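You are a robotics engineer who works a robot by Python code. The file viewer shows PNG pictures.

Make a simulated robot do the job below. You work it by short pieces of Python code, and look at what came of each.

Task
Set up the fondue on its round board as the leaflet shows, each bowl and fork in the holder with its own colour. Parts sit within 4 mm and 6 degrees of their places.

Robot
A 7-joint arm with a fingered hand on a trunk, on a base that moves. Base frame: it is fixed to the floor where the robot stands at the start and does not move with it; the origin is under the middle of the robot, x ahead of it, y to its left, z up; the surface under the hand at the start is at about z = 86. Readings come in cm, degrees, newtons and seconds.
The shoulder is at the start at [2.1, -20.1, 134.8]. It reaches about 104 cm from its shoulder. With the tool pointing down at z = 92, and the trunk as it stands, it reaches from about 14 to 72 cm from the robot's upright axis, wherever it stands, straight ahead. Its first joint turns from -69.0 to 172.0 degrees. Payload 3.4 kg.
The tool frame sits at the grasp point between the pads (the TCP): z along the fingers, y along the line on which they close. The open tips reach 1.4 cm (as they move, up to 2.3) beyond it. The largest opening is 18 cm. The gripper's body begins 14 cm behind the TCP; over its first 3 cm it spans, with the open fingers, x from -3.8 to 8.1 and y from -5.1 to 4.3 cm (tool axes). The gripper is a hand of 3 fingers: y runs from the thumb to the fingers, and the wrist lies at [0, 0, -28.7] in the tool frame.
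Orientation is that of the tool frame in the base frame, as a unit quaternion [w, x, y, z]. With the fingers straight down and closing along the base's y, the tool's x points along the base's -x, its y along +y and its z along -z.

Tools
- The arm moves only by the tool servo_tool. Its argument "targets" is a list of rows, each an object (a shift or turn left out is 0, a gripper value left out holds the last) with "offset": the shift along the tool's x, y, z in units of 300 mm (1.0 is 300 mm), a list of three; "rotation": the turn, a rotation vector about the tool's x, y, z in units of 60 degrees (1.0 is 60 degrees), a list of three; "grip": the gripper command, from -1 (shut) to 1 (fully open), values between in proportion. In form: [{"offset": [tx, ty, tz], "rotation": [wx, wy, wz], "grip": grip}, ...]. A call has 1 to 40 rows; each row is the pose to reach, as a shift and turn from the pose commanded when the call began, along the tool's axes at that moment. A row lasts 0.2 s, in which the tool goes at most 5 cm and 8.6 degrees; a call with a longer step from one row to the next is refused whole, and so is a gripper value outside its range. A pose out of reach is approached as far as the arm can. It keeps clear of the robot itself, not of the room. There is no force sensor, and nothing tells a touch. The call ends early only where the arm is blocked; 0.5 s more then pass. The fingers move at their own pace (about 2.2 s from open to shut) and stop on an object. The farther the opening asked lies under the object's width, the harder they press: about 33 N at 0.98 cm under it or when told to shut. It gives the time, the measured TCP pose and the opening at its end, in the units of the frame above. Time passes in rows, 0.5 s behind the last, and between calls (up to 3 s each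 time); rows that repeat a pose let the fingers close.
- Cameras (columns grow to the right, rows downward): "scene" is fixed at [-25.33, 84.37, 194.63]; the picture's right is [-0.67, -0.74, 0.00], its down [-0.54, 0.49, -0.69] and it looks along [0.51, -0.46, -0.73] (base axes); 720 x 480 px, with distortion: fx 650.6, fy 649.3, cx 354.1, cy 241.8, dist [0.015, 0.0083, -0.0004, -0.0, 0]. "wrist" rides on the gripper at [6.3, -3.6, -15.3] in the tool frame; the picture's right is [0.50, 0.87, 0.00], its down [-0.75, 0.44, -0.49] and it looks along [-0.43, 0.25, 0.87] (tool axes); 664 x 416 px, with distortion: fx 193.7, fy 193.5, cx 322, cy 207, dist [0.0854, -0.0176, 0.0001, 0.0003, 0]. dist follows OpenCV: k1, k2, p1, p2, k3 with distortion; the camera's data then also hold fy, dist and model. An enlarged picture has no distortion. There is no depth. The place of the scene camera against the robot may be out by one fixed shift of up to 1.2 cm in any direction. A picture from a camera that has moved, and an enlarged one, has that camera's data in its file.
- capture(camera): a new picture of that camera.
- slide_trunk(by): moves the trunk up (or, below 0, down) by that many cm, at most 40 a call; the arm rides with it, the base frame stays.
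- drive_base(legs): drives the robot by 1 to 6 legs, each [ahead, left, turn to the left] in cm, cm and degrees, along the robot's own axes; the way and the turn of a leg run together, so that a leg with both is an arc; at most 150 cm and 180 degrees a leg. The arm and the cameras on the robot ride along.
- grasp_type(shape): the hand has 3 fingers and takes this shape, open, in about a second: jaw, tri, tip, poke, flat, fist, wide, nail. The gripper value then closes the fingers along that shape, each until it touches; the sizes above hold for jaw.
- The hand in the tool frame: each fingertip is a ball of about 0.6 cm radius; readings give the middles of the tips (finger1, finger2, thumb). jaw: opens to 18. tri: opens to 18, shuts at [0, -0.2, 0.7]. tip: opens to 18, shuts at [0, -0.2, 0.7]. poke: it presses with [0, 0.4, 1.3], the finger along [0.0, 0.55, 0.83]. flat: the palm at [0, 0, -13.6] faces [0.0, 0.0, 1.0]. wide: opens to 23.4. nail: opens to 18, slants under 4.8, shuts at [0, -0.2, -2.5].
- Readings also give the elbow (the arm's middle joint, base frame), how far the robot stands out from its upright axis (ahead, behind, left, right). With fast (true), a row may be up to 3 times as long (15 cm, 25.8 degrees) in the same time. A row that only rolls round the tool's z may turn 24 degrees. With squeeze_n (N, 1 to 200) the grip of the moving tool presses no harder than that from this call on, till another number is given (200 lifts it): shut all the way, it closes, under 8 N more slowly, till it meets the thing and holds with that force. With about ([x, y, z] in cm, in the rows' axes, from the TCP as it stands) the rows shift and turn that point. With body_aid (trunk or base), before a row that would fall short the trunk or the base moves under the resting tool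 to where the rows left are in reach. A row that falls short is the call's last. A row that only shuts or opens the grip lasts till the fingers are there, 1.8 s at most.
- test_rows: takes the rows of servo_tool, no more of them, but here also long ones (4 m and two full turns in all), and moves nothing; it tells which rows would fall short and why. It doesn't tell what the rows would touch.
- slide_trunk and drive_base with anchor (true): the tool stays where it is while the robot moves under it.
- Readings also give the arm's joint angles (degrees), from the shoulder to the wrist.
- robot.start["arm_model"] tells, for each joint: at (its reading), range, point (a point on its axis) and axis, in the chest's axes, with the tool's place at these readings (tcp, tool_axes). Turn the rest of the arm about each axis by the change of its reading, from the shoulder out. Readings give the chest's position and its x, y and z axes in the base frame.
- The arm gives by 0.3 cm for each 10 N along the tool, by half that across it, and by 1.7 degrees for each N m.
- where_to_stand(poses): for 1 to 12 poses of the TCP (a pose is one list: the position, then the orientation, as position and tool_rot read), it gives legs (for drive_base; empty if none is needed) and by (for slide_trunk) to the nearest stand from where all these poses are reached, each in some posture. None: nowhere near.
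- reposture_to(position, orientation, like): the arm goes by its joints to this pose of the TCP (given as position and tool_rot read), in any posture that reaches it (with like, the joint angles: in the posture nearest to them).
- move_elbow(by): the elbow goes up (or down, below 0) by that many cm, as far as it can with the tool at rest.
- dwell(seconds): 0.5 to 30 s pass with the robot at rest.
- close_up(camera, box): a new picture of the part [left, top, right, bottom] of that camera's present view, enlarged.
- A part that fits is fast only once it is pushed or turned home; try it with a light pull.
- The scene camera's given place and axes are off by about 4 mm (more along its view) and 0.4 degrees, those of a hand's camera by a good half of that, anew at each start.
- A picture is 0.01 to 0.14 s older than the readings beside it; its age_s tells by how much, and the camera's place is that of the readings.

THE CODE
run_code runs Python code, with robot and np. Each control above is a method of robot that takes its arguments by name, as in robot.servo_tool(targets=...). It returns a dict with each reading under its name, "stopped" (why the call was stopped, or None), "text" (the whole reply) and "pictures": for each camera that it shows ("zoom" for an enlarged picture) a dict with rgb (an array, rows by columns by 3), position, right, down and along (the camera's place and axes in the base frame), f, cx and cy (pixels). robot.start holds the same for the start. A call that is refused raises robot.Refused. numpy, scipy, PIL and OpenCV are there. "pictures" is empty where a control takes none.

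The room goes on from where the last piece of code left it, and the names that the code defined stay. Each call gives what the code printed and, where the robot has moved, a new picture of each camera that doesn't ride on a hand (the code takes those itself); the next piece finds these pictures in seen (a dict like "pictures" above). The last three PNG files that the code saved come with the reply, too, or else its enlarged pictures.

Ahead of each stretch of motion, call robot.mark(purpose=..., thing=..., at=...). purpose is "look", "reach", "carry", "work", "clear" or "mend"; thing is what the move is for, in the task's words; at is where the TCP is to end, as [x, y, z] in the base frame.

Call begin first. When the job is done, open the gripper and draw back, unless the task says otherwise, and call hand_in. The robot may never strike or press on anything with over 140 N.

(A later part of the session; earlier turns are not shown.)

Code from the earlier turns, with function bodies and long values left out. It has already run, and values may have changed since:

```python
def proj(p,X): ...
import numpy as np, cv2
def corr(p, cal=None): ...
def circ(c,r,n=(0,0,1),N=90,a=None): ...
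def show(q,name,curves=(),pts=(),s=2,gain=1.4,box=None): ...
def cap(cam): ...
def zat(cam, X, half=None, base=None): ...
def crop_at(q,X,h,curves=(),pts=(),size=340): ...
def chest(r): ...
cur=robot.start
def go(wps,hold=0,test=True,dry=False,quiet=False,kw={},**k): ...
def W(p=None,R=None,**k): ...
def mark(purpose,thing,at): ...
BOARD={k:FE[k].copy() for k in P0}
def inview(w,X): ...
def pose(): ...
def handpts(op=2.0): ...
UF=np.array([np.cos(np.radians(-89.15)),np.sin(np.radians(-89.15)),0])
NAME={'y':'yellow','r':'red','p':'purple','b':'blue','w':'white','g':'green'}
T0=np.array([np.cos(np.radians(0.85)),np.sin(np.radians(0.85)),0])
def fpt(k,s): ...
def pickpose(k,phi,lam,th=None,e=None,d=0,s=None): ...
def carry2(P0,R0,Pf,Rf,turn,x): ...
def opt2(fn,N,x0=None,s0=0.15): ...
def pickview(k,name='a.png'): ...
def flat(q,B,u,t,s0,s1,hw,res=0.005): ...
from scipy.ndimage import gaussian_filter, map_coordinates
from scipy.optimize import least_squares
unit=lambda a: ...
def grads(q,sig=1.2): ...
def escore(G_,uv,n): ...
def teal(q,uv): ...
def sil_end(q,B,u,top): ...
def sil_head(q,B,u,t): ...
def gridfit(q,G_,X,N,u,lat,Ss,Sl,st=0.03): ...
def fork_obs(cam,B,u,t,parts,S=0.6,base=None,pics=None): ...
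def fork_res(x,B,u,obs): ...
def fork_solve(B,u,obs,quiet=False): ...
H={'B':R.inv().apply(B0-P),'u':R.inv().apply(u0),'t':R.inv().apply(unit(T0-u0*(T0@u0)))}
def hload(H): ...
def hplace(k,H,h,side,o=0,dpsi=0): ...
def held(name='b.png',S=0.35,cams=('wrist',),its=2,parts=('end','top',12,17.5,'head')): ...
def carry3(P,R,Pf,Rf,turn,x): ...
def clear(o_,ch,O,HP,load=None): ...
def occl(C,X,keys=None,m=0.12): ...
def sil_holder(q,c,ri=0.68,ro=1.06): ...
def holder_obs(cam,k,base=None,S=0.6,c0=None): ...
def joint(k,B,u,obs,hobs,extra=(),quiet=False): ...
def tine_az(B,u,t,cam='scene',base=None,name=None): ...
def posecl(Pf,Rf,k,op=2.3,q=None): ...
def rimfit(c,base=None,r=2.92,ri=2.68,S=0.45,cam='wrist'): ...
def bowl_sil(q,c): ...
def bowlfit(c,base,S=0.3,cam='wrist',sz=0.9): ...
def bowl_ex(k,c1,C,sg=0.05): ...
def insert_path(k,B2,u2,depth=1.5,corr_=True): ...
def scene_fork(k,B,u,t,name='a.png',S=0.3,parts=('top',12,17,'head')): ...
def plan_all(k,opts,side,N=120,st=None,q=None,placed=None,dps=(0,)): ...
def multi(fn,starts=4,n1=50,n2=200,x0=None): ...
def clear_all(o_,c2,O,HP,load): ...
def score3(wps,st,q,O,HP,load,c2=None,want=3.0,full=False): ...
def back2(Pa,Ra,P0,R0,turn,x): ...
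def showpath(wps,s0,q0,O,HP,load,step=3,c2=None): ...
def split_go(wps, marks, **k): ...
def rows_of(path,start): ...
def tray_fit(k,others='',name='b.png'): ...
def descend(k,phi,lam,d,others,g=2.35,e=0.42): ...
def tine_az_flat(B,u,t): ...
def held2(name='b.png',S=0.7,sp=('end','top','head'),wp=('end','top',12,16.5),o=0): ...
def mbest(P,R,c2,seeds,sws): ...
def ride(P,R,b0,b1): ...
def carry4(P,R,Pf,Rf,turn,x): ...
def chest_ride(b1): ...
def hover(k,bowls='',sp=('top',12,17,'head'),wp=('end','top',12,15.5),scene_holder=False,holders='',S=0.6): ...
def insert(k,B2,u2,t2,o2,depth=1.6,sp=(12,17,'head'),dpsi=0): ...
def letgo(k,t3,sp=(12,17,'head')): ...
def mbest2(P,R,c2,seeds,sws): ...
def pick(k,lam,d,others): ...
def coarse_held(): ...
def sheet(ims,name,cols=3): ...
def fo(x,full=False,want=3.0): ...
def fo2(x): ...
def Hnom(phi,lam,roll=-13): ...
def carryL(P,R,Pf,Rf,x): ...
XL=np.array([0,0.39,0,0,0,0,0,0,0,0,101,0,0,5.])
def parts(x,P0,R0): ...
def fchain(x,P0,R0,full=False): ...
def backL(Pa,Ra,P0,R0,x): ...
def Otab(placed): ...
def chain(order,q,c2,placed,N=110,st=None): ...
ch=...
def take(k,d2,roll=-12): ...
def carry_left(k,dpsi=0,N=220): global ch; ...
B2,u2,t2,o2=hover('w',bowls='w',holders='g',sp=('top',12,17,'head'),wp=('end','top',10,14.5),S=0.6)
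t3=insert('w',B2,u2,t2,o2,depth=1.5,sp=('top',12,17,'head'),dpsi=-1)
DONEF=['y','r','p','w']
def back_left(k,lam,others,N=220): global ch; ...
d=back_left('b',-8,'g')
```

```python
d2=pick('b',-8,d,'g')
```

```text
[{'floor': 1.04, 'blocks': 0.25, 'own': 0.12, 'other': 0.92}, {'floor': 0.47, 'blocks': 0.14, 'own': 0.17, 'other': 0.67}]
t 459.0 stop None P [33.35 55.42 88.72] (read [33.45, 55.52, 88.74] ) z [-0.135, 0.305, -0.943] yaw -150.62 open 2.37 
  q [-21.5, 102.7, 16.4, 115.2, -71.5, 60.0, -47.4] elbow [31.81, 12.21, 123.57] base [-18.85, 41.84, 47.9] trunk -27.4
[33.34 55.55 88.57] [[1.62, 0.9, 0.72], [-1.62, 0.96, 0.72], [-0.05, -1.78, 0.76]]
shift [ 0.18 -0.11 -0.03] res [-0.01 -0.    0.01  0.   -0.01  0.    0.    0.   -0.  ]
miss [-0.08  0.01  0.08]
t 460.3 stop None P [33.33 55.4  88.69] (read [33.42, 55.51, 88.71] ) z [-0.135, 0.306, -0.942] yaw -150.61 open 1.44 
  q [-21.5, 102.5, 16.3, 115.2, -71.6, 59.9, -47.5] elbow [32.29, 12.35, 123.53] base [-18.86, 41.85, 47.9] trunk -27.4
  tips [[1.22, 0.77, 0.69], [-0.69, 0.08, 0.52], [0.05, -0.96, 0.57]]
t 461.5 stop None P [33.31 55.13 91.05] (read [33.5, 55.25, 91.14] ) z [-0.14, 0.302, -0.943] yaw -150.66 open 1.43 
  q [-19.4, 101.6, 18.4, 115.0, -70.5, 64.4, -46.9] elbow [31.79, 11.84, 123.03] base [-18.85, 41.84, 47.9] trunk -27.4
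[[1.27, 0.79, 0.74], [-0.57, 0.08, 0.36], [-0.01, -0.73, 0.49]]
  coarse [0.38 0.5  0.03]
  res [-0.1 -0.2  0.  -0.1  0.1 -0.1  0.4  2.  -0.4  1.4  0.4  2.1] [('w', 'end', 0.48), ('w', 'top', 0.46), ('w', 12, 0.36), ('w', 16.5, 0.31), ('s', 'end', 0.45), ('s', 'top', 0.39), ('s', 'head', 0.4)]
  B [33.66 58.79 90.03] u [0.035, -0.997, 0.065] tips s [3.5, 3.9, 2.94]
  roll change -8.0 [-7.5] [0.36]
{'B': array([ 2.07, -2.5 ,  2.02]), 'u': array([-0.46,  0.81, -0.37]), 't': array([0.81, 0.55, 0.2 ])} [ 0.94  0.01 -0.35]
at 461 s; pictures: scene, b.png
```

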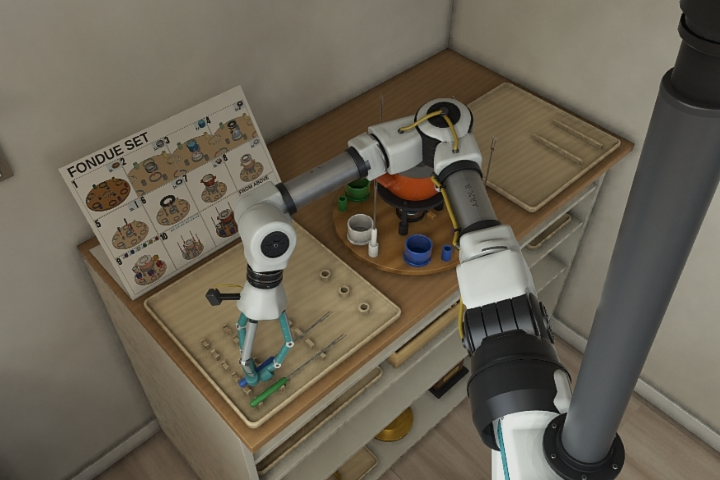

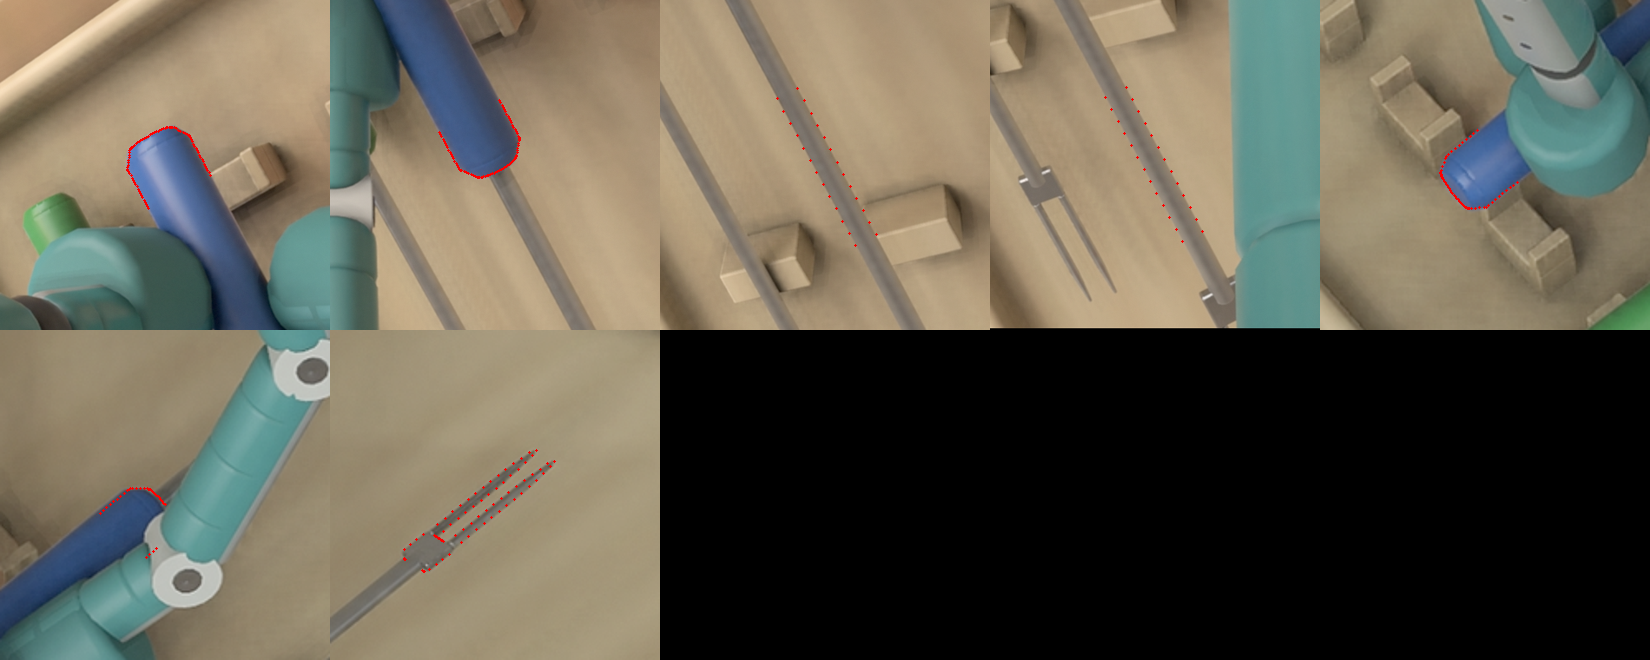

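```python
carry_left('b',dpsi=-5)
```

```text
[ 0.14 -0.92 -0.37] (0.7979384093654484, ((0.01, 'bowlb', 18, 2.9), 10, 8, 8, 21, 231, 51), array([  -7.99,  127.26,  -33.7 ,  133.75, -103.73,   98.54,  -35.25]))
0 [33.3 55.  91.9] [-0.14  0.3  -0.94] [-17. 100.  18. 114. -71.  67. -48.] [ 31.  11. 122.] [('lying', 1.8), ('table', 3.3)]
3 [33.2 50.6 94.9] [-0.09  0.11 -0.99] [-13. 104.  19. 115. -72.  79. -46.] [ 31.  12. 125.] [('lying', 4.0), ('table', 5.5)]
6 [32.8 42.7 95.5] [ 0.05 -0.26 -0.97] [-13. 115.  16. 120. -76.  90. -45.] [ 31.  15. 132.] [('lying', 4.0), ('table', 5.5)]
9 [32.2 33.9 96.3] [ 0.18 -0.57 -0.8 ] [-15. 123.  12. 127. -82.  98. -41.] [ 30.  19. 136.] [('sockets', 4.1), ('lying', 4.2)]
12 [30.9 20.9 97.7] [ 0.17 -0.8  -0.58] [ -6. 124.  -9. 133. -89. 106. -39.] [ 28.  16. 137.] [('bowlb', 4.0), ('sockets', 4.9)]
15 [29.9 11.6 98.5] [ 0.14 -0.91 -0.38] [ -7. 129. -26. 136. -97. 103. -36.] [ 28.  17. 139.] [('bowlb', 2.9), ('sockets', 5.9)]
18 [30.5  8.1 96. ] [ 0.14 -0.92 -0.37] [  -8.  128.  -33.  134. -103.   99.  -35.] [ 28.  17. 138.] [('bowlb', 2.7), ('sockets', 4.5)]
19 [30.6  7.6 95.5] [ 0.14 -0.92 -0.37] [  -8.  127.  -34.  134. -104.   99.  -35.] [ 28.  17. 137.] [('bowlb', 2.7), ('sockets', 4.5)]
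([('hb', -0.0), ('bowlb', 1.15), ('table', 2.3), ('pot', 5.81), ('legs', 5.92)], array([ -13.,  123.,  -31.,  132., -106.,  100.,  -33.]), 0.0)
t 466.1 stop None P [30.53  7.71 95.48] (read [30.65, 7.81, 95.41] ) z [0.137, -0.919, -0.369] yaw -160.36 open 1.45 
  q [-10.7, 129.1, -31.9, 134.6, -102.0, 97.1, -33.3] elbow [28.46, 18.21, 138.0] base [-18.86, 41.84, 47.9] trunk -27.4
[[1.41, 0.69, 0.7], [-0.42, 0.12, 0.46], [-0.01, -0.73, 0.49]]
at 466 s; pictures: scene, a.png
```

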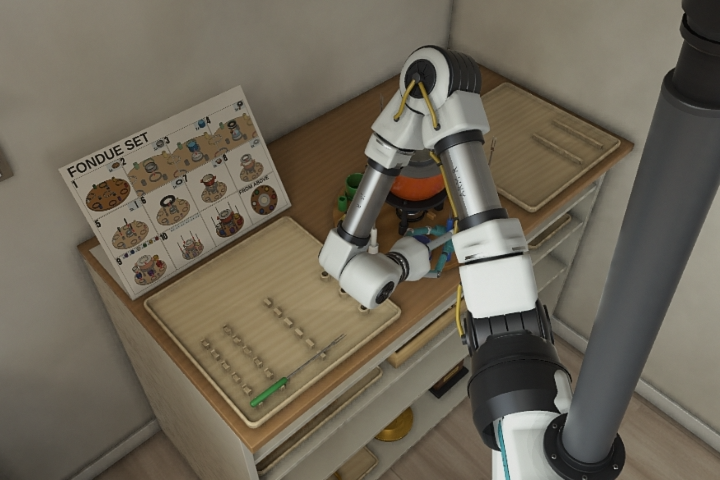

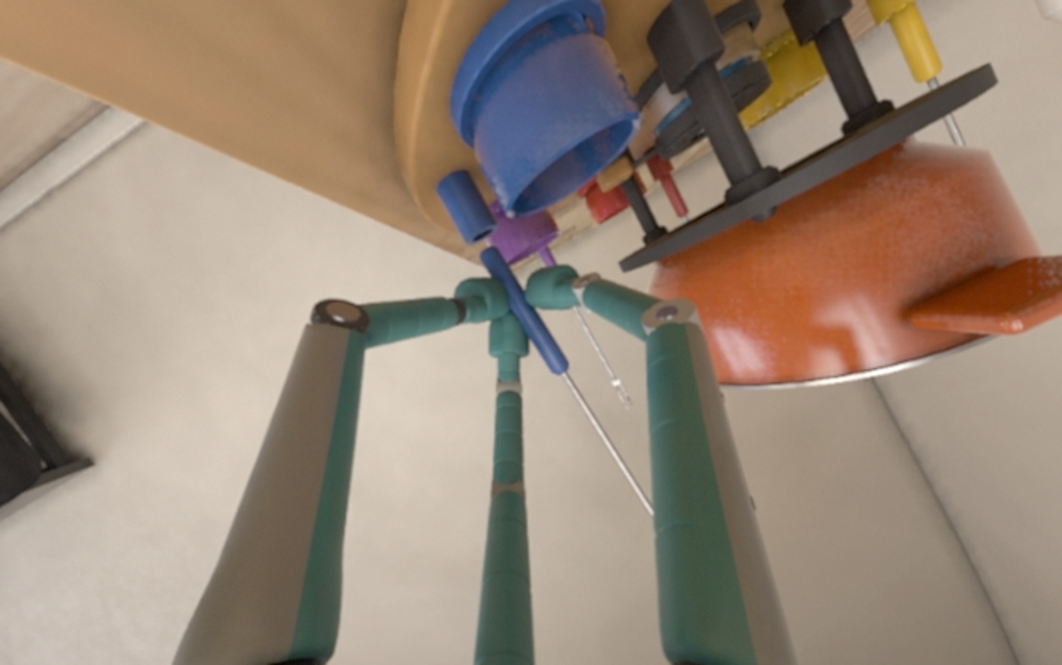

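```python
coarse_held(); P,R=pose(); B=P+R.apply(H['B']); u=R.apply(H['u']); ims=[]
q=corr(zat('scene',B+11*u,half=75)); ims.append(crop_at(q,B+11*u,240,pts=[proj(q,[B+s*u-[0,0,0.2] for s in range(23)])],curves=[circ(BOARD['hb'][:3],1.05)],size=800))
q=corr(zat('wrist',B+18*u)); ims.append(crop_at(q,B+18*u,200,pts=[proj(q,[B+s*u for s in range(23)])],size=800)); sheet(ims,'a.png',2)
```

```text
coarse [ 0.44 -4.5  -0.09]
at 466 s; pictures: a.png
```

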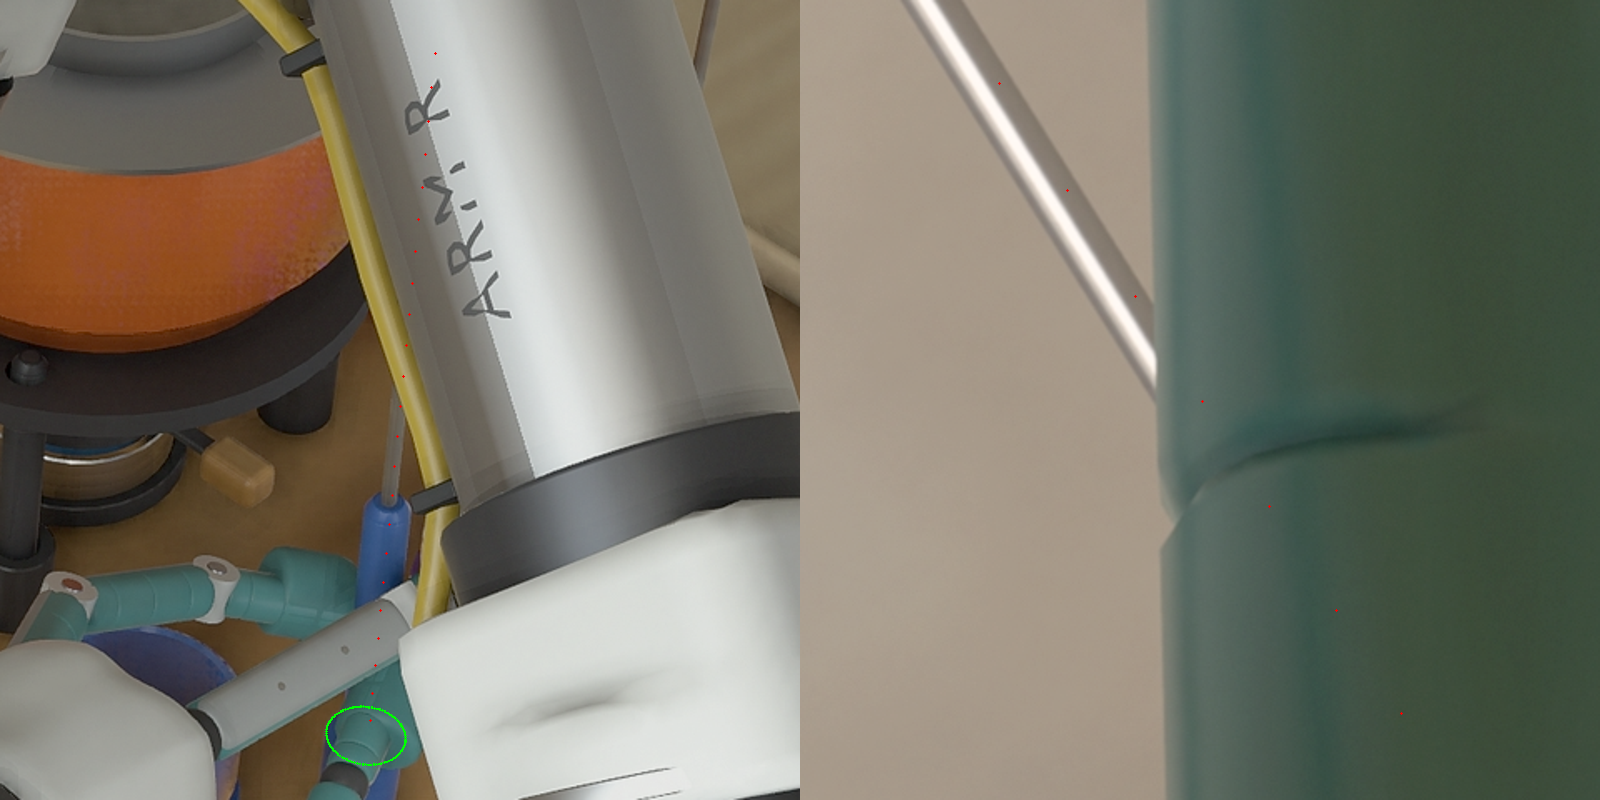

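```python
def joint(k,B,u,obs,hobs,extra=(),quiet=False):
    c=BOARD['h'+k][:3]; P,R=pose()
    def res(x):
        o={'wrist':x[5:8],'scene':x[8:11]}; ob=[(a[0],a[1],a[2]-o[a[1]])+tuple(a[3:]) for a in obs]; r,B2,u2=fork_res(x[:5],B,u,ob); rh=[]
        for h in hobs:
            X=c-(h[2]-o[h[1]]); lat=unit(np.cross(h[3],[0,0,1])); sg=0.02 if h[1]=='wrist' else 0.03; rh+=[X@lat/sg,X@np.cross(lat,h[3])/sg]
        for cam,C,d,X0,sg in extra:
            X=X0-(C-o[cam]); lat=unit(np.cross(d,[0,0,1])); rh+=[X@lat/sg,X@np.cross(lat,d)/sg]
        rh.append((R.inv().apply(B2+3.6*u2+x[5:8]-P)[2]-0.76)/0.05)
        return np.r_[r,rh],B2,u2
    f=lambda x:np.r_[res(x)[0],x[:3]/2,x[3:5]/0.3,x[5:8]/0.5,x[8:11]/0.07]
    x=least_squares(f,np.zeros(11),loss='soft_l1').x; sol=least_squares(f,x,loss='cauchy',f_scale=1.5); x=sol.x; r,B2,u2=res(x); cov=np.linalg.inv(sol.jac.T@sol.jac)
    if not quiet: print('  res',r.round(1),[a[1][0]+str(a[6]) for a in obs])
    print('  end - holder',B2-c,'sd',np.sqrt(np.diag(cov))[:3],'u',u2.round(3).tolist(),'tilt',np.degrees(np.arccos(u2[2])).round(2),'wrist off',x[5:8],'scene off',x[8:11])
    return B2,u2,x[5:8]
B2,u2,t2,o2=hover('b',bowls='b',sp=('top',9.7),wp=('end','top',10,14.5),S=0.3); print(t2)
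w=cap('wrist')
for kk in ('s2','s0'):
    c=BOARD[kk][:3]; q=corr(zat('wrist',c+o2,base=w)); print(kk,inview(w,c))
```

```text
holder wrist shift [ 0.03 -0.06  0.21] score 0.35 seen 1.0
  bowl b [-0.   -0.22  0.26] 0.41
  end - holder [-0.18  0.32  0.82] sd [0.03 0.3  0.07] u [0.05, -0.003, 0.999] tilt 2.89 wrist off [ 0.02 -0.18  0.18] scene off [-0.01 -0.01  0.  ]
  end - holder [-0.17  0.32  0.83] sd [0.03 0.3  0.07] u [0.049, -0.003, 0.999] tilt 2.84 wrist off [ 0.02 -0.19  0.18] scene off [-0.01 -0.01  0.  ]
  res [ 0.   0.4  0.  -0.8 -0.2  0.2 -0.1 -0.  -0.1  0.1  0.2 -0.5 -1.3 -0.4] ['wend', 'wtop', 'w10', 'w14.5', 'stop', 's9.7']
  end - holder [-0.17  0.31  0.82] sd [0.03 0.3  0.08] u [0.05, -0.002, 0.999] tilt 2.84 wrist off [ 0.02 -0.18  0.18] scene off [-0.01 -0.01  0.  ]
  turned in hand 0.7 {'B': array([ 1.95, -2.63,  2.04]), 'u': array([-0.4 ,  0.84, -0.36]), 't': array([0.84, 0.49, 0.22])} [3.5, 3.83, 2.94]
[ 1.   -0.08 -0.05]
s2 True
s0 True
at 466 s; pictures: a.png, b.png
```

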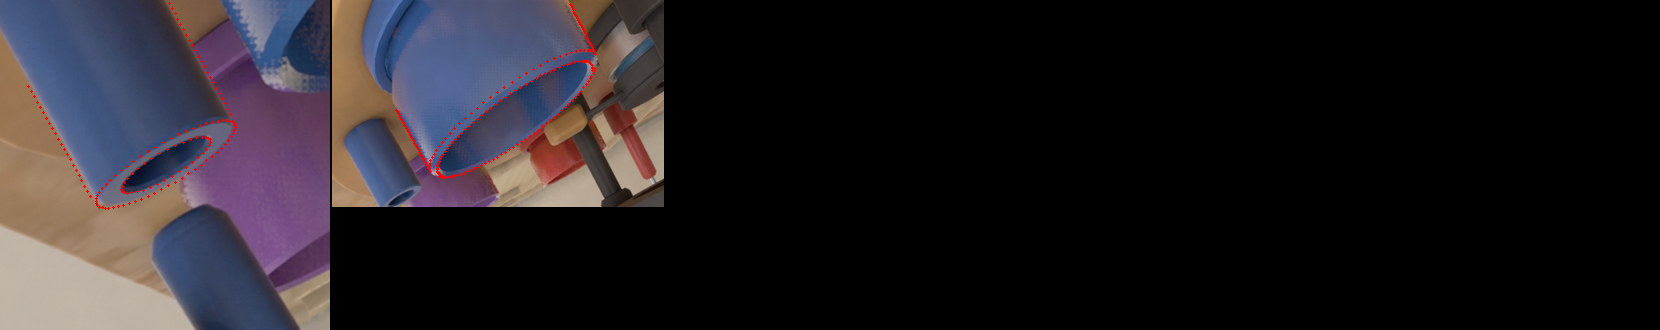

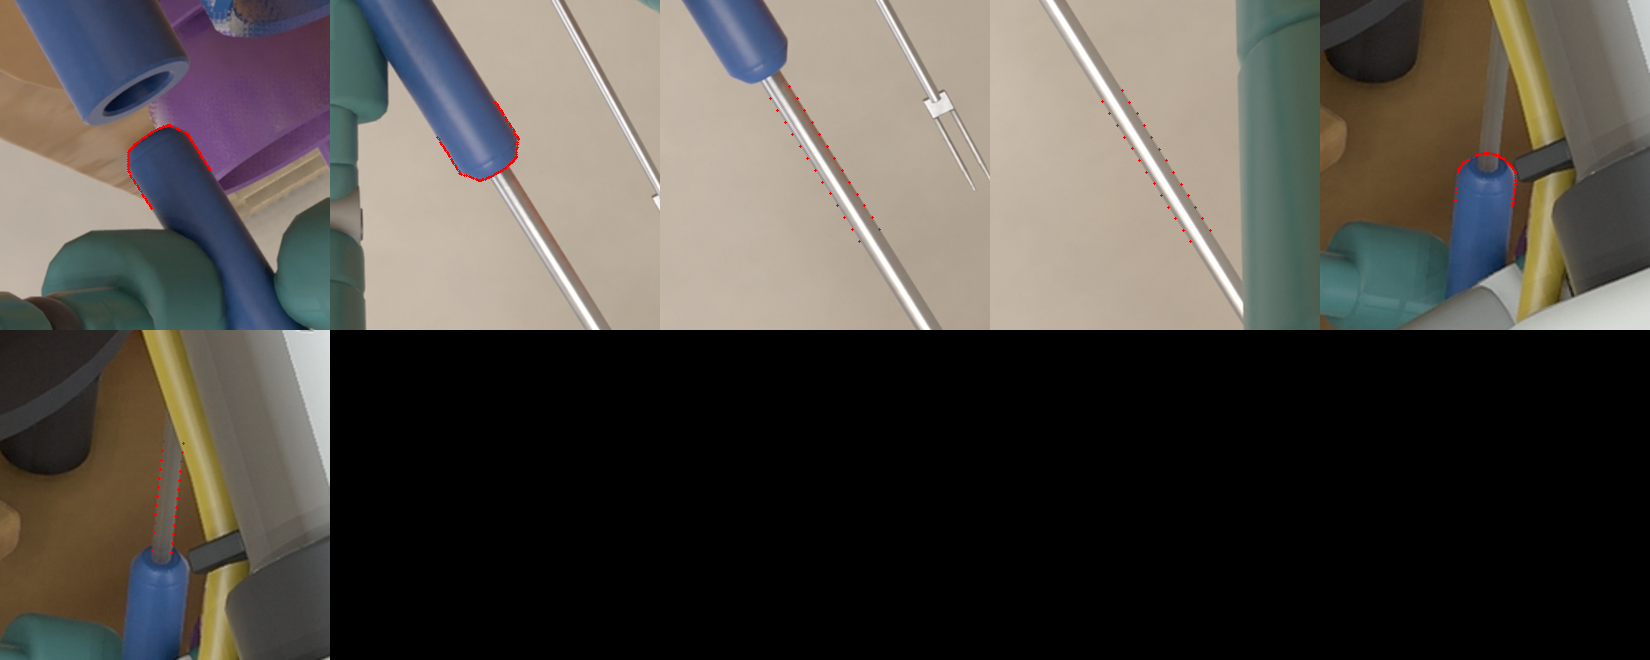

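```python
def post_obs(c,r,zs,base,o,S=0.5):
    X0=np.r_[c[:2],np.mean(zs)]+o; q=corr(zat('wrist',X0,base=base,half=80)); G_=grads(q); C=q['position']; Z=np.array([0,0,1.]); lat=unit(np.cross(X0-C,Z))
    X=np.array([np.r_[X0[:2],z+o[2]]+a*r*lat for z in np.linspace(zs[0],zs[1],16) for a in (-1,1)]); c2=proj(q,[X0,X0+Z]); ax=unit(c2[1]-c2[0]); nl=np.array([-ax[1],ax[0]])
    g=gridfit(q,G_,X,np.tile(nl,(len(X),1)),Z,lat,0,S,0.02); return lat,g[0][1]+o@lat,g[1],crop_at(q,X0,190,pts=[g[2]],size=330)
A=[];bb_=[];ims=[]
for nm,c,r_,zs in (('s2',BOARD['s2'],0.58,(91,94)),('s0',BOARD['s0'],0.58,(91,93.3)),('hb',BOARD['hb'],1.04,(88,90.3)),('rb',BOARD['rb'],2.92,(89.3,91.2)),('fy',BOARD['hy'],0.59,(91.5,95))):
    lat,v,sc,im=post_obs(c,r_,zs,w,o2); ims.append(im); print(nm,lat,round(v,3),round(sc,2),round(np.linalg.norm(c[:2]-w['position'][:2]),1)); A.append(np.r_[lat[:2],np.linalg.norm(c[:2]-w['position'][:2])/57.3]); bb_.append(v)
sheet(ims,'a.png',5); A=np.array(A); bb_=np.array(bb_)
for sel in ([0,1,2],[0,1,2,3,4]):
    for pr in (100,0.15):
        A2=np.vstack([A[sel],[0,0,pr]]); x=np.linalg.lstsq(A2,np.r_[bb_[sel],0],rcond=None)[0]; print(sel,pr,x,(A[sel]@x-bb_[sel]).round(2))
```

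```text
s2 [-0.84 -0.55  0.  ] 0.022 0.4 19.7
s0 [-0.72 -0.69  0.  ] 0.015 0.68 30.7
hb [-1.    0.06  0.  ] -0.021 0.44 17.8
rb [-0.97 -0.25  0.  ] -0.005 0.4 14.0
fy [-0.67 -0.74  0.  ] 0.025 0.5 39.9
[0, 1, 2] 100 [ 0.02 -0.05 -0.  ] [-0.01  0.01  0.  ]
[0, 1, 2] 0.15 [ 0.   -0.06 -0.04] [-0.01  0.    0.  ]
[0, 1, 2, 3, 4] 100 [ 0.02 -0.05 -0.  ] [-0.01  0.01  0.    0.   -0.  ]
[0, 1, 2, 3, 4] 0.15 [ 0.01 -0.06 -0.01] [-0.01  0.01 -0.    0.   -0.  ]
at 466 s; pictures: a.png
```

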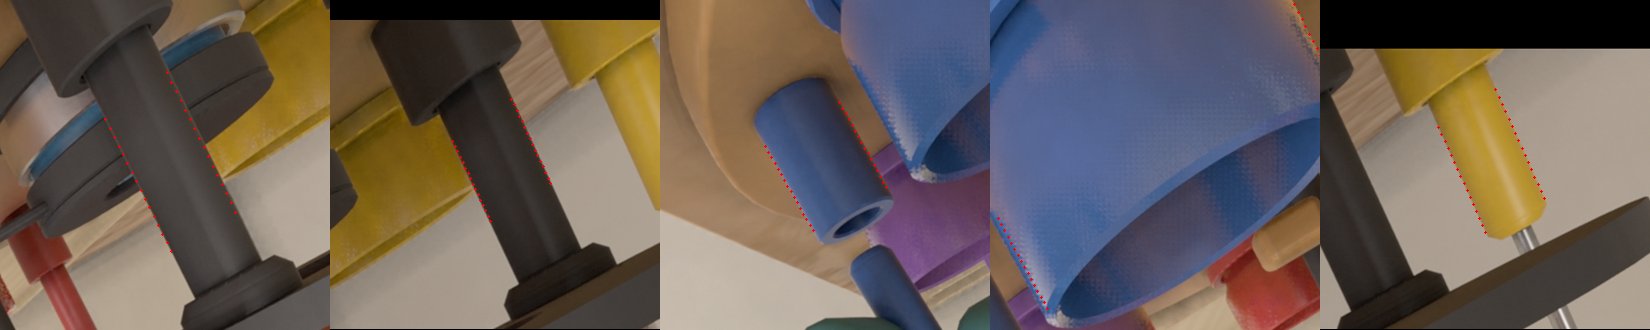

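```python
_joint=joint
def joint(k,B,u,obs,hobs,extra=(),quiet=False):
    ex=list(extra)
    if OPRI is not None:
        C=hobs[0][2]
        for dv in ([10,0,0],[0,10,0]): ex.append(('wrist',C,unit(np.array(dv)+OPRI),C+dv,0.03))
    return _joint(k,B,u,obs,hobs,ex,quiet)
OPRI=np.array([0.02,-0.05,0.2])
B2,u2,t2,o2=hover('b',sp=('top',9.7),wp=('end','top',10,14.5),S=0.2); OPRI=None
if np.hypot(*(B2[:2]-BOARD['hb'][:2]))<0.6:
    t3=insert('b',B2,u2,t2,o2,depth=1.5,sp=('top',9.7),dpsi=0)
    show(corr(zat('wrist',BOARD['hb'][:3]+o2+[0,0,1.5],half=80)),'c.png',s=1.0)
```

```text
holder wrist shift [ 0.03 -0.06  0.21] score 0.35 seen 1.0
  end - holder [-0.19  0.12  0.79] sd [0.02 0.12 0.03] u [0.051, 0.017, 0.999] tilt 3.08 wrist off [ 0.03 -0.05  0.2 ] scene off [-0. -0.  0.]
  end - holder [-0.19  0.11  0.79] sd [0.02 0.12 0.03] u [0.051, 0.019, 0.999] tilt 3.12 wrist off [ 0.03 -0.05  0.2 ] scene off [-0. -0.  0.]
  res [ 0.   0.3  0.  -0.5 -0.3  0.2  0.1 -0.1 -0.2  0.1 -0.2  0.1  0.1  0.2  0.1 -0.4] ['wend', 'wtop', 'w10', 'w14.5', 'stop', 's9.7']
  end - holder [-0.19  0.12  0.79] sd [0.02 0.12 0.03] u [0.051, 0.019, 0.999] tilt 3.12 wrist off [ 0.03 -0.05  0.2 ] scene off [-0. -0.  0.]
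  turned in hand 1.2 {'B': array([ 1.92, -2.63,  2.11]), 'u': array([-0.39,  0.84, -0.38]), 't': array([0.84, 0.49, 0.22])} [3.52, 3.84, 2.96]
([('hb', 0.08), ('bowlb', 1.48), ('table', 2.41), ('pot', 5.81), ('legs', 6.01)], array([ -14.,  125.,  -31.,  133., -106.,   97.,  -29.]), 0.0)
t 467.9 stop None P [30.26  7.48 93.69] (read [30.4, 7.44, 93.41] ) z [0.155, -0.915, -0.373] yaw -160.51 open 1.38 
  q [-13.2, 125.8, -31.0, 134.5, -104.9, 98.0, -28.1] elbow [29.83, 17.22, 135.75] base [-18.86, 41.84, 47.9] trunk -27.4
[30.53  7.52 93.17] [[1.14, 1.21, 0.74], [-0.48, 0.38, 0.44], [-0.07, -0.47, 0.38]]
   top lat 0.0 up -0.34 0.25
   9.7 lat 0.31 up  0.39
  res [-0.2  0.   9.1 -0.1] [('w', 'top', 0.23), ('w', 10, 0.25), ('w', 15.5, 0.22)]
  in hand: B moved [ 0.44 -0.47 -0.21] turned 5.41 | B [31.14  7.28 89.45] u [-0.02, 0.099, 0.995] roll [] tips s [4.45, 4.54, 3.73]
at 468 s; pictures: scene, a.png, b.png, c.png
```

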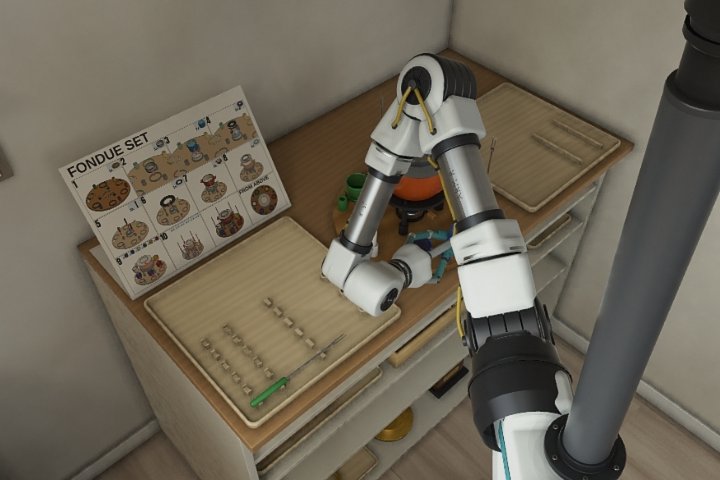

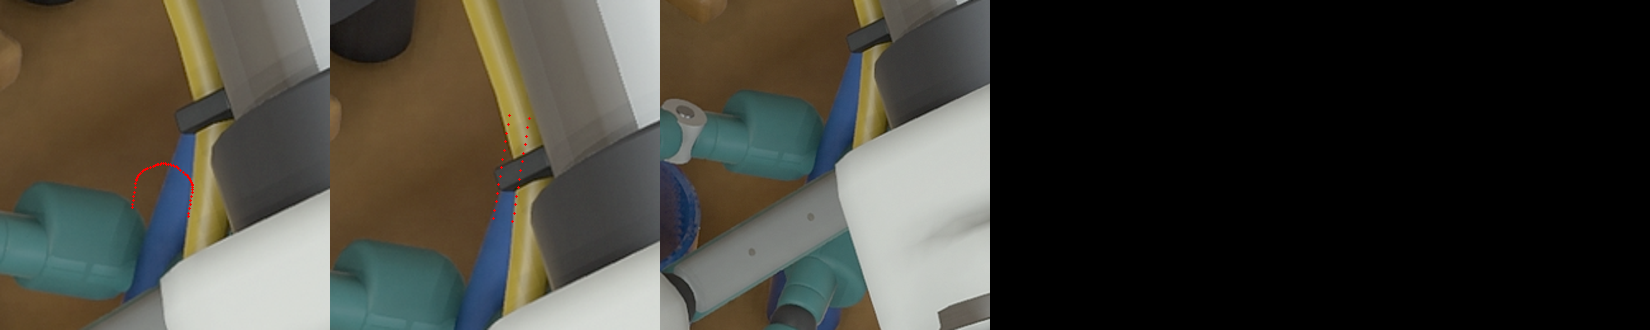

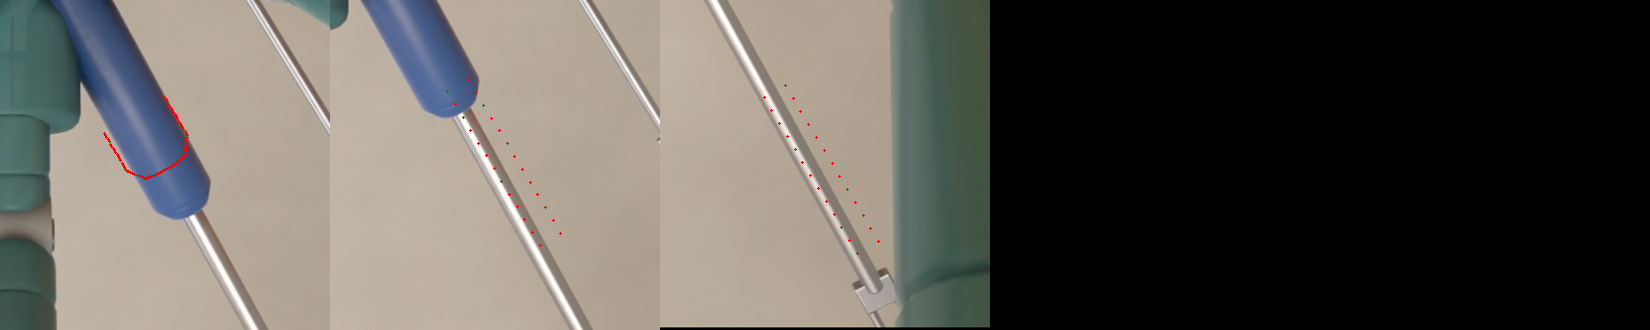

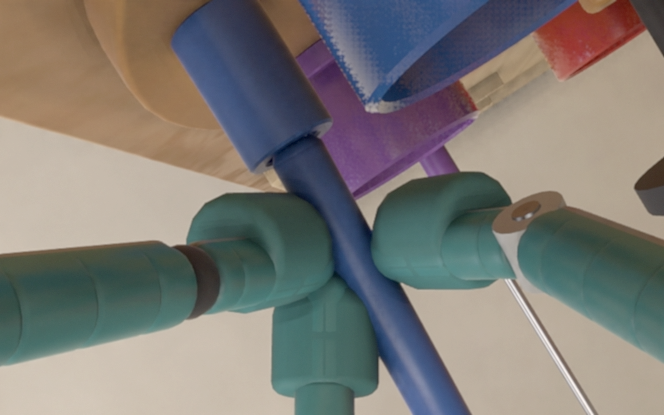

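```python
Hkeep={a:b.copy() for a,b in H.items()}
w=cap('wrist'); P,R=pose()
A=[];bb_=[]
def wrist_off(w,o,marks):
    A=[];bb_=[]
    for nm,c,r_,zs in marks:
        lat,v,sc,im=post_obs(c,r_,zs,w,o); A.append(lat[:2]); bb_.append(v)
    A=np.array(A); bb_=np.array(bb_); x=least_squares(lambda x:A@x-bb_,o[:2],loss='cauchy',f_scale=0.03).x; print('  wrist offset',x,(A@x-bb_).round(2)); return np.r_[x,o[2]]
MB=(('s2',BOARD['s2'],0.58,(91,94)),('s0',BOARD['s0'],0.58,(91,93.3)),('hb',BOARD['hb'],1.04,(88,90.3)),('rb',BOARD['rb'],2.92,(89.3,91.2)),('fy',BOARD['hy'],0.59,(91.5,95)))
o=wrist_off(w,o2,MB); hw,i1=holder_obs('wrist','b',w,S=0.4,c0=BOARD['hb'][:3]+o)
H.update(B=np.array([1.92,-2.63,2.11])+0.8*np.array([-0.39,0.84,-0.38])+[0.15,0.05,0],u=unit([-0.45,0.82,-0.35]))
coarse_held(); B,u=held('b.png',S=0.6,its=3,parts=('top',10,14,17,'head')); print(B-o-BOARD['hb'][:3])
q=corr(zat('wrist',BOARD['hb'][:3]+o+[0,0,0.5],base=w)); show(q,'a.png',s=2,pts=[proj(q,sil_end(q,B,u,False)[0])],gain=2)
```

```text
wrist offset [-0.07 -0.12] [ 0.02 -0.    0.01 -0.05 -0.  ]
  holder wrist shift [-0.05 -0.13  0.23] score 0.3 seen 1.0
  coarse [ 0.41 -0.5  -0.13]
  res [ 0.3 -0.  -0.  -0.4 -0.5  3.2  0. ] [('w', 'top', 0.51), ('w', 10, 0.39), ('w', 14, 0.38), ('w', 17, 0.36), ('w', 'head', 0.22)]
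  in hand: B moved [ 0.02 -0.02 -0.12] turned 3.69 | B [31.24  6.98 90.75] u [-0.054, -0.097, 0.994] roll [-2] tips s [3.19, 3.34, 2.46]
[ 0.05  0.14 -0.16]
at 468 s; pictures: b.png, a.png
```

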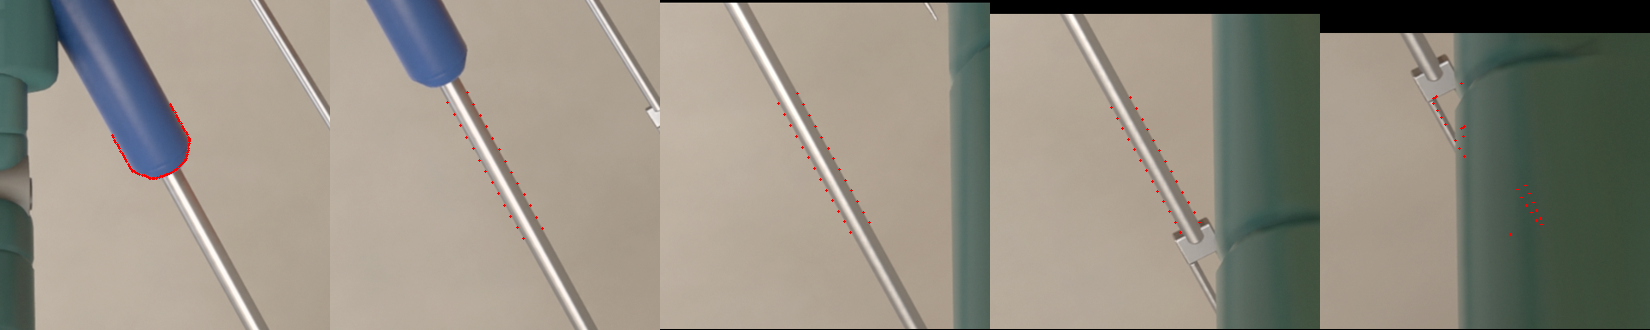

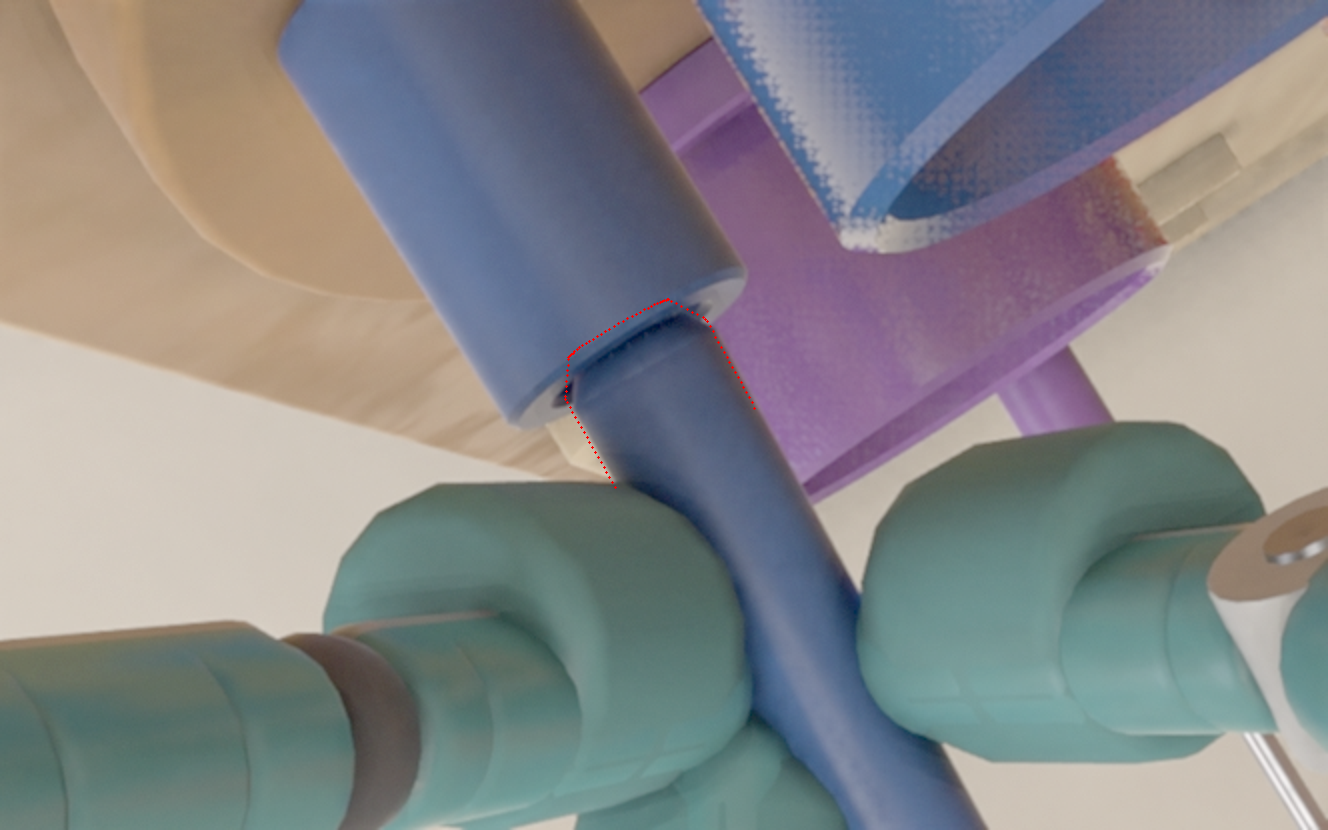

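```python
P,R=pose(); mark('mend','blue fork',P+[0,0,1.0])
r=go([W(P+[0,0,1.55],v=0.9)]); print(r['fingertips'])
H.update(B=H['B']-0.3*H['u']); coarse_held(); B,u=held('b.png',S=0.6,its=3,parts=('end','top',10,14,17)); print(H)
q=corr(zat('wrist',B+19*u)); q2=corr(zat('scene',B+7*u,half=60))
sheet([crop_at(q,B+19*u,200,pts=[proj(q,[B+s*u for s in (17,18,19.3,20,22.8)])],size=700),crop_at(q2,B+7*u,200,pts=[proj(q2,[B+s*u-o for s in range(23)])],size=700)],'a.png',2)
```

```text
t 469.1 stop None P [30.41  7.46 94.65] (read [30.32, 7.66, 94.61] ) z [0.156, -0.911, -0.382] yaw -160.23 open 1.4 
  q [-10.6, 128.2, -32.4, 135.5, -103.7, 96.8, -29.5] elbow [28.8, 17.87, 137.62] base [-18.85, 41.84, 47.9] trunk -27.4
[[1.27, 0.81, 0.73], [-0.56, 0.08, 0.43], [0.02, -0.82, 0.6]]
  coarse [0.43 1.5  0.15]
  res [ 0.  -0.   0.   0.  -0.2  0.1  0.1] [('w', 'end', 0.55), ('w', 'top', 0.54), ('w', 10, 0.38), ('w', 14, 0.39), ('w', 17, 0.38)]
  in hand: B moved [-0.03  0.03  0.03] turned 0.2 | B [31.36  6.98 91.42] u [-0.084, -0.107, 0.991] roll [] tips s [3.05, 3.44, 2.36]
{'B': array([ 1.93, -2.13,  1.81]), 'u': array([-0.49,  0.82, -0.29]), 't': array([0.81, 0.56, 0.2 ])}
at 469 s; pictures: scene, b.png, a.png
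```

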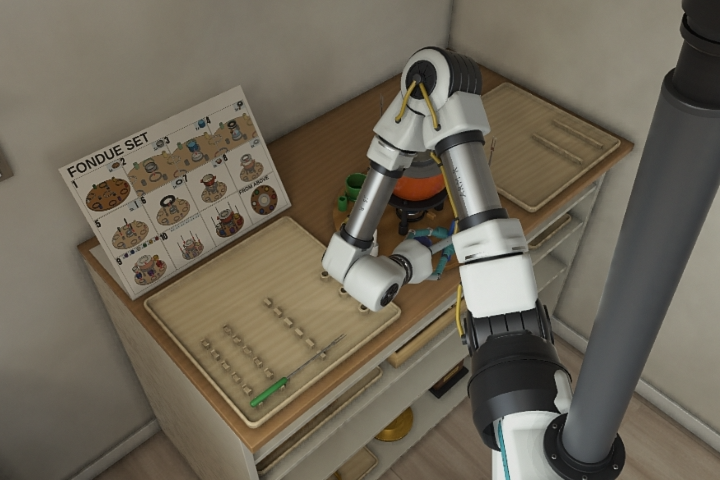

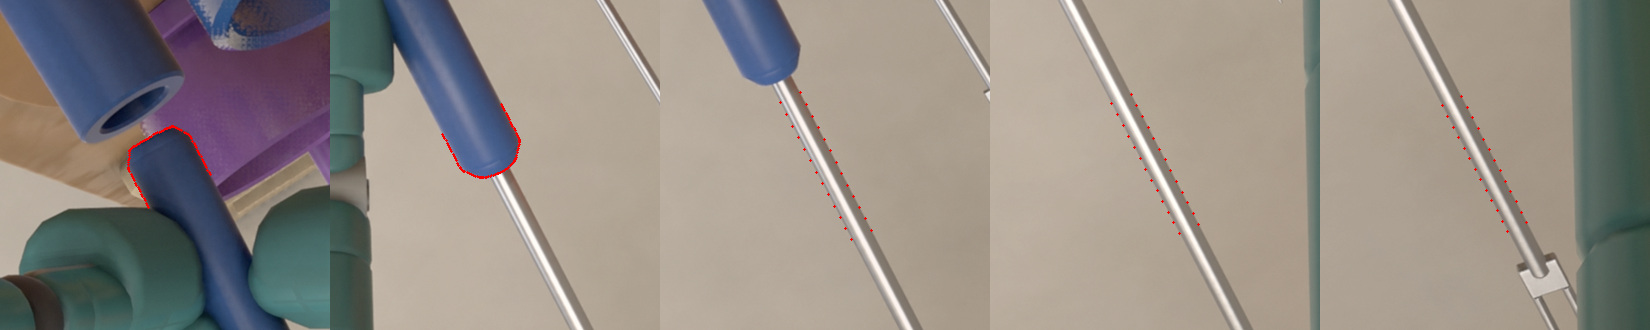

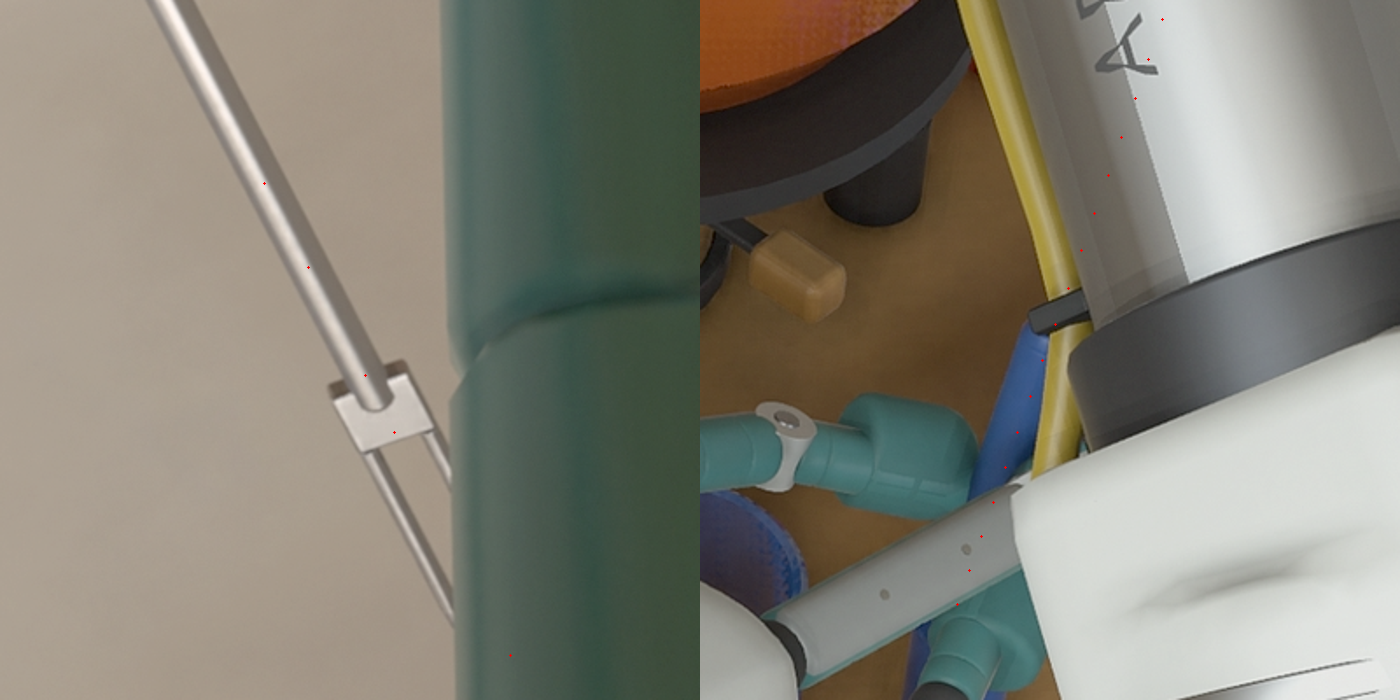

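```python
w=cap('wrist'); P,R=pose(); o=wrist_off(w,np.array([0,-0.05,0.2]),MB); hw,i1=holder_obs('wrist','b',w,S=0.3,c0=BOARD['hb'][:3]+o)
c=BOARD['hb'][:3]; C=w['position']; tt=((c+o-C)[:2]@hw[3][:2])/(hw[3][:2]@hw[3][:2]); hc=C+tt*hw[3]; print('holder in wrist frame',hc-c); o=np.r_[o[:2],hc[2]-c[2]]
B,u=held('b.png',S=0.15,its=2,parts=('end','top',10,14,17,'head')); print('end - holder',B-hc,u)
def width(X0,u,r,hs,base,half=None):
    q=corr(zat('wrist',X0,base=base,half=half)); im=np.log(gaussian_filter(q['rgb'].astype(float),(0.8,0.8,0))+12); d=X0-q['position']; lat=unit(np.cross(d,u)); D=np.linalg.norm(d-(d@u)*u); t=np.arange(-r-0.2,r+0.2,0.002); pr=0
    for h in hs:
        uv=proj(q,X0+h*u+t[:,None]*lat); pr=pr+np.stack([map_coordinates(im[:,:,k],[uv[:,1],uv[:,0]],order=3) for k in range(3)],1)
    g=np.linalg.norm(np.gradient(pr,axis=0),axis=1); out=[]
    for sg in (-1,1):
        m=np.abs(t-sg*r)<0.12; i=np.where(m)[0][np.argmax(g[m])]; j=slice(max(i-14,0),i+15); out.append((t[j]*g[j]**4).sum()/(g[j]**4).sum())
    hwid=(out[1]-out[0])/2; return round(hwid*np.cos(np.arctan(hwid/D)),4),round((out[0]+out[1])/2,3),round(D,2)
Z=np.array([0,0,1.])
for s in (0.7,6.0,7.2): print('handle',s,width(B+s*u,u,0.59,np.linspace(-0.3,0.3,9),w))
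print('holder',width(hc-[0,0,0.6],Z,1.04,np.linspace(-0.3,0.3,9),w),width(hc-[0,0,2.3],Z,1.04,np.linspace(-0.3,0.3,9),w))
print('yellow fork',width(BOARD['hy'][:3]+o+[0,0,3],Z,0.59,np.linspace(-1,1,9),w),'yellow holder',width(BOARD['hy'][:3]+o-[0,0,1],Z,1.04,np.linspace(-0.5,0.5,9),w))
```

```text
wrist offset [ 0.06 -0.18] [ 0.    0.01  0.01 -0.05  0.  ]
  holder wrist shift [ 0.1  -0.17  0.12] score 0.35 seen 1.0
holder in wrist frame [-0.35 -0.16  0.13]
  res [ 0.2 -0.  -0.2  0.  -0.4 -0.1 -0.   0.4  0. ] [('w', 'end', 0.55), ('w', 'top', 0.53), ('w', 10, 0.37), ('w', 14, 0.39), ('w', 17, 0.38), ('w', 'head', 0.39)]
  in hand: B moved [0.   0.   0.01] turned 0.06 | B [31.36  6.98 91.42] u [-0.084, -0.106, 0.991] roll [6] tips s [3.05, 3.44, 2.37]
end - holder [0.45 0.18 0.58] [-0.08 -0.11  0.99]
handle 0.7 (0.5798, 0.001, 17.55)
handle 6.0 (0.5825, 0.001, 17.55)
handle 7.2 (0.5805, -0.001, 17.55)
holder (1.1607, -0.009, 17.48) (1.1239, -0.045, 17.48)
code276:10: RuntimeWarning: invalid value encountered in scalar divide
  m=np.abs(t-sg*r)<0.12; i=np.where(m)[0][np.argmax(g[m])]; j=slice(max(i-14,0),i+15); out.append((t[j]*g[j]**4).sum()/(g[j]**4).sum())
yellow fork (0.5858, 0.003, 39.46) yellow holder (nan, nan, 39.46)
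at 469 s; pictures: b.png
```

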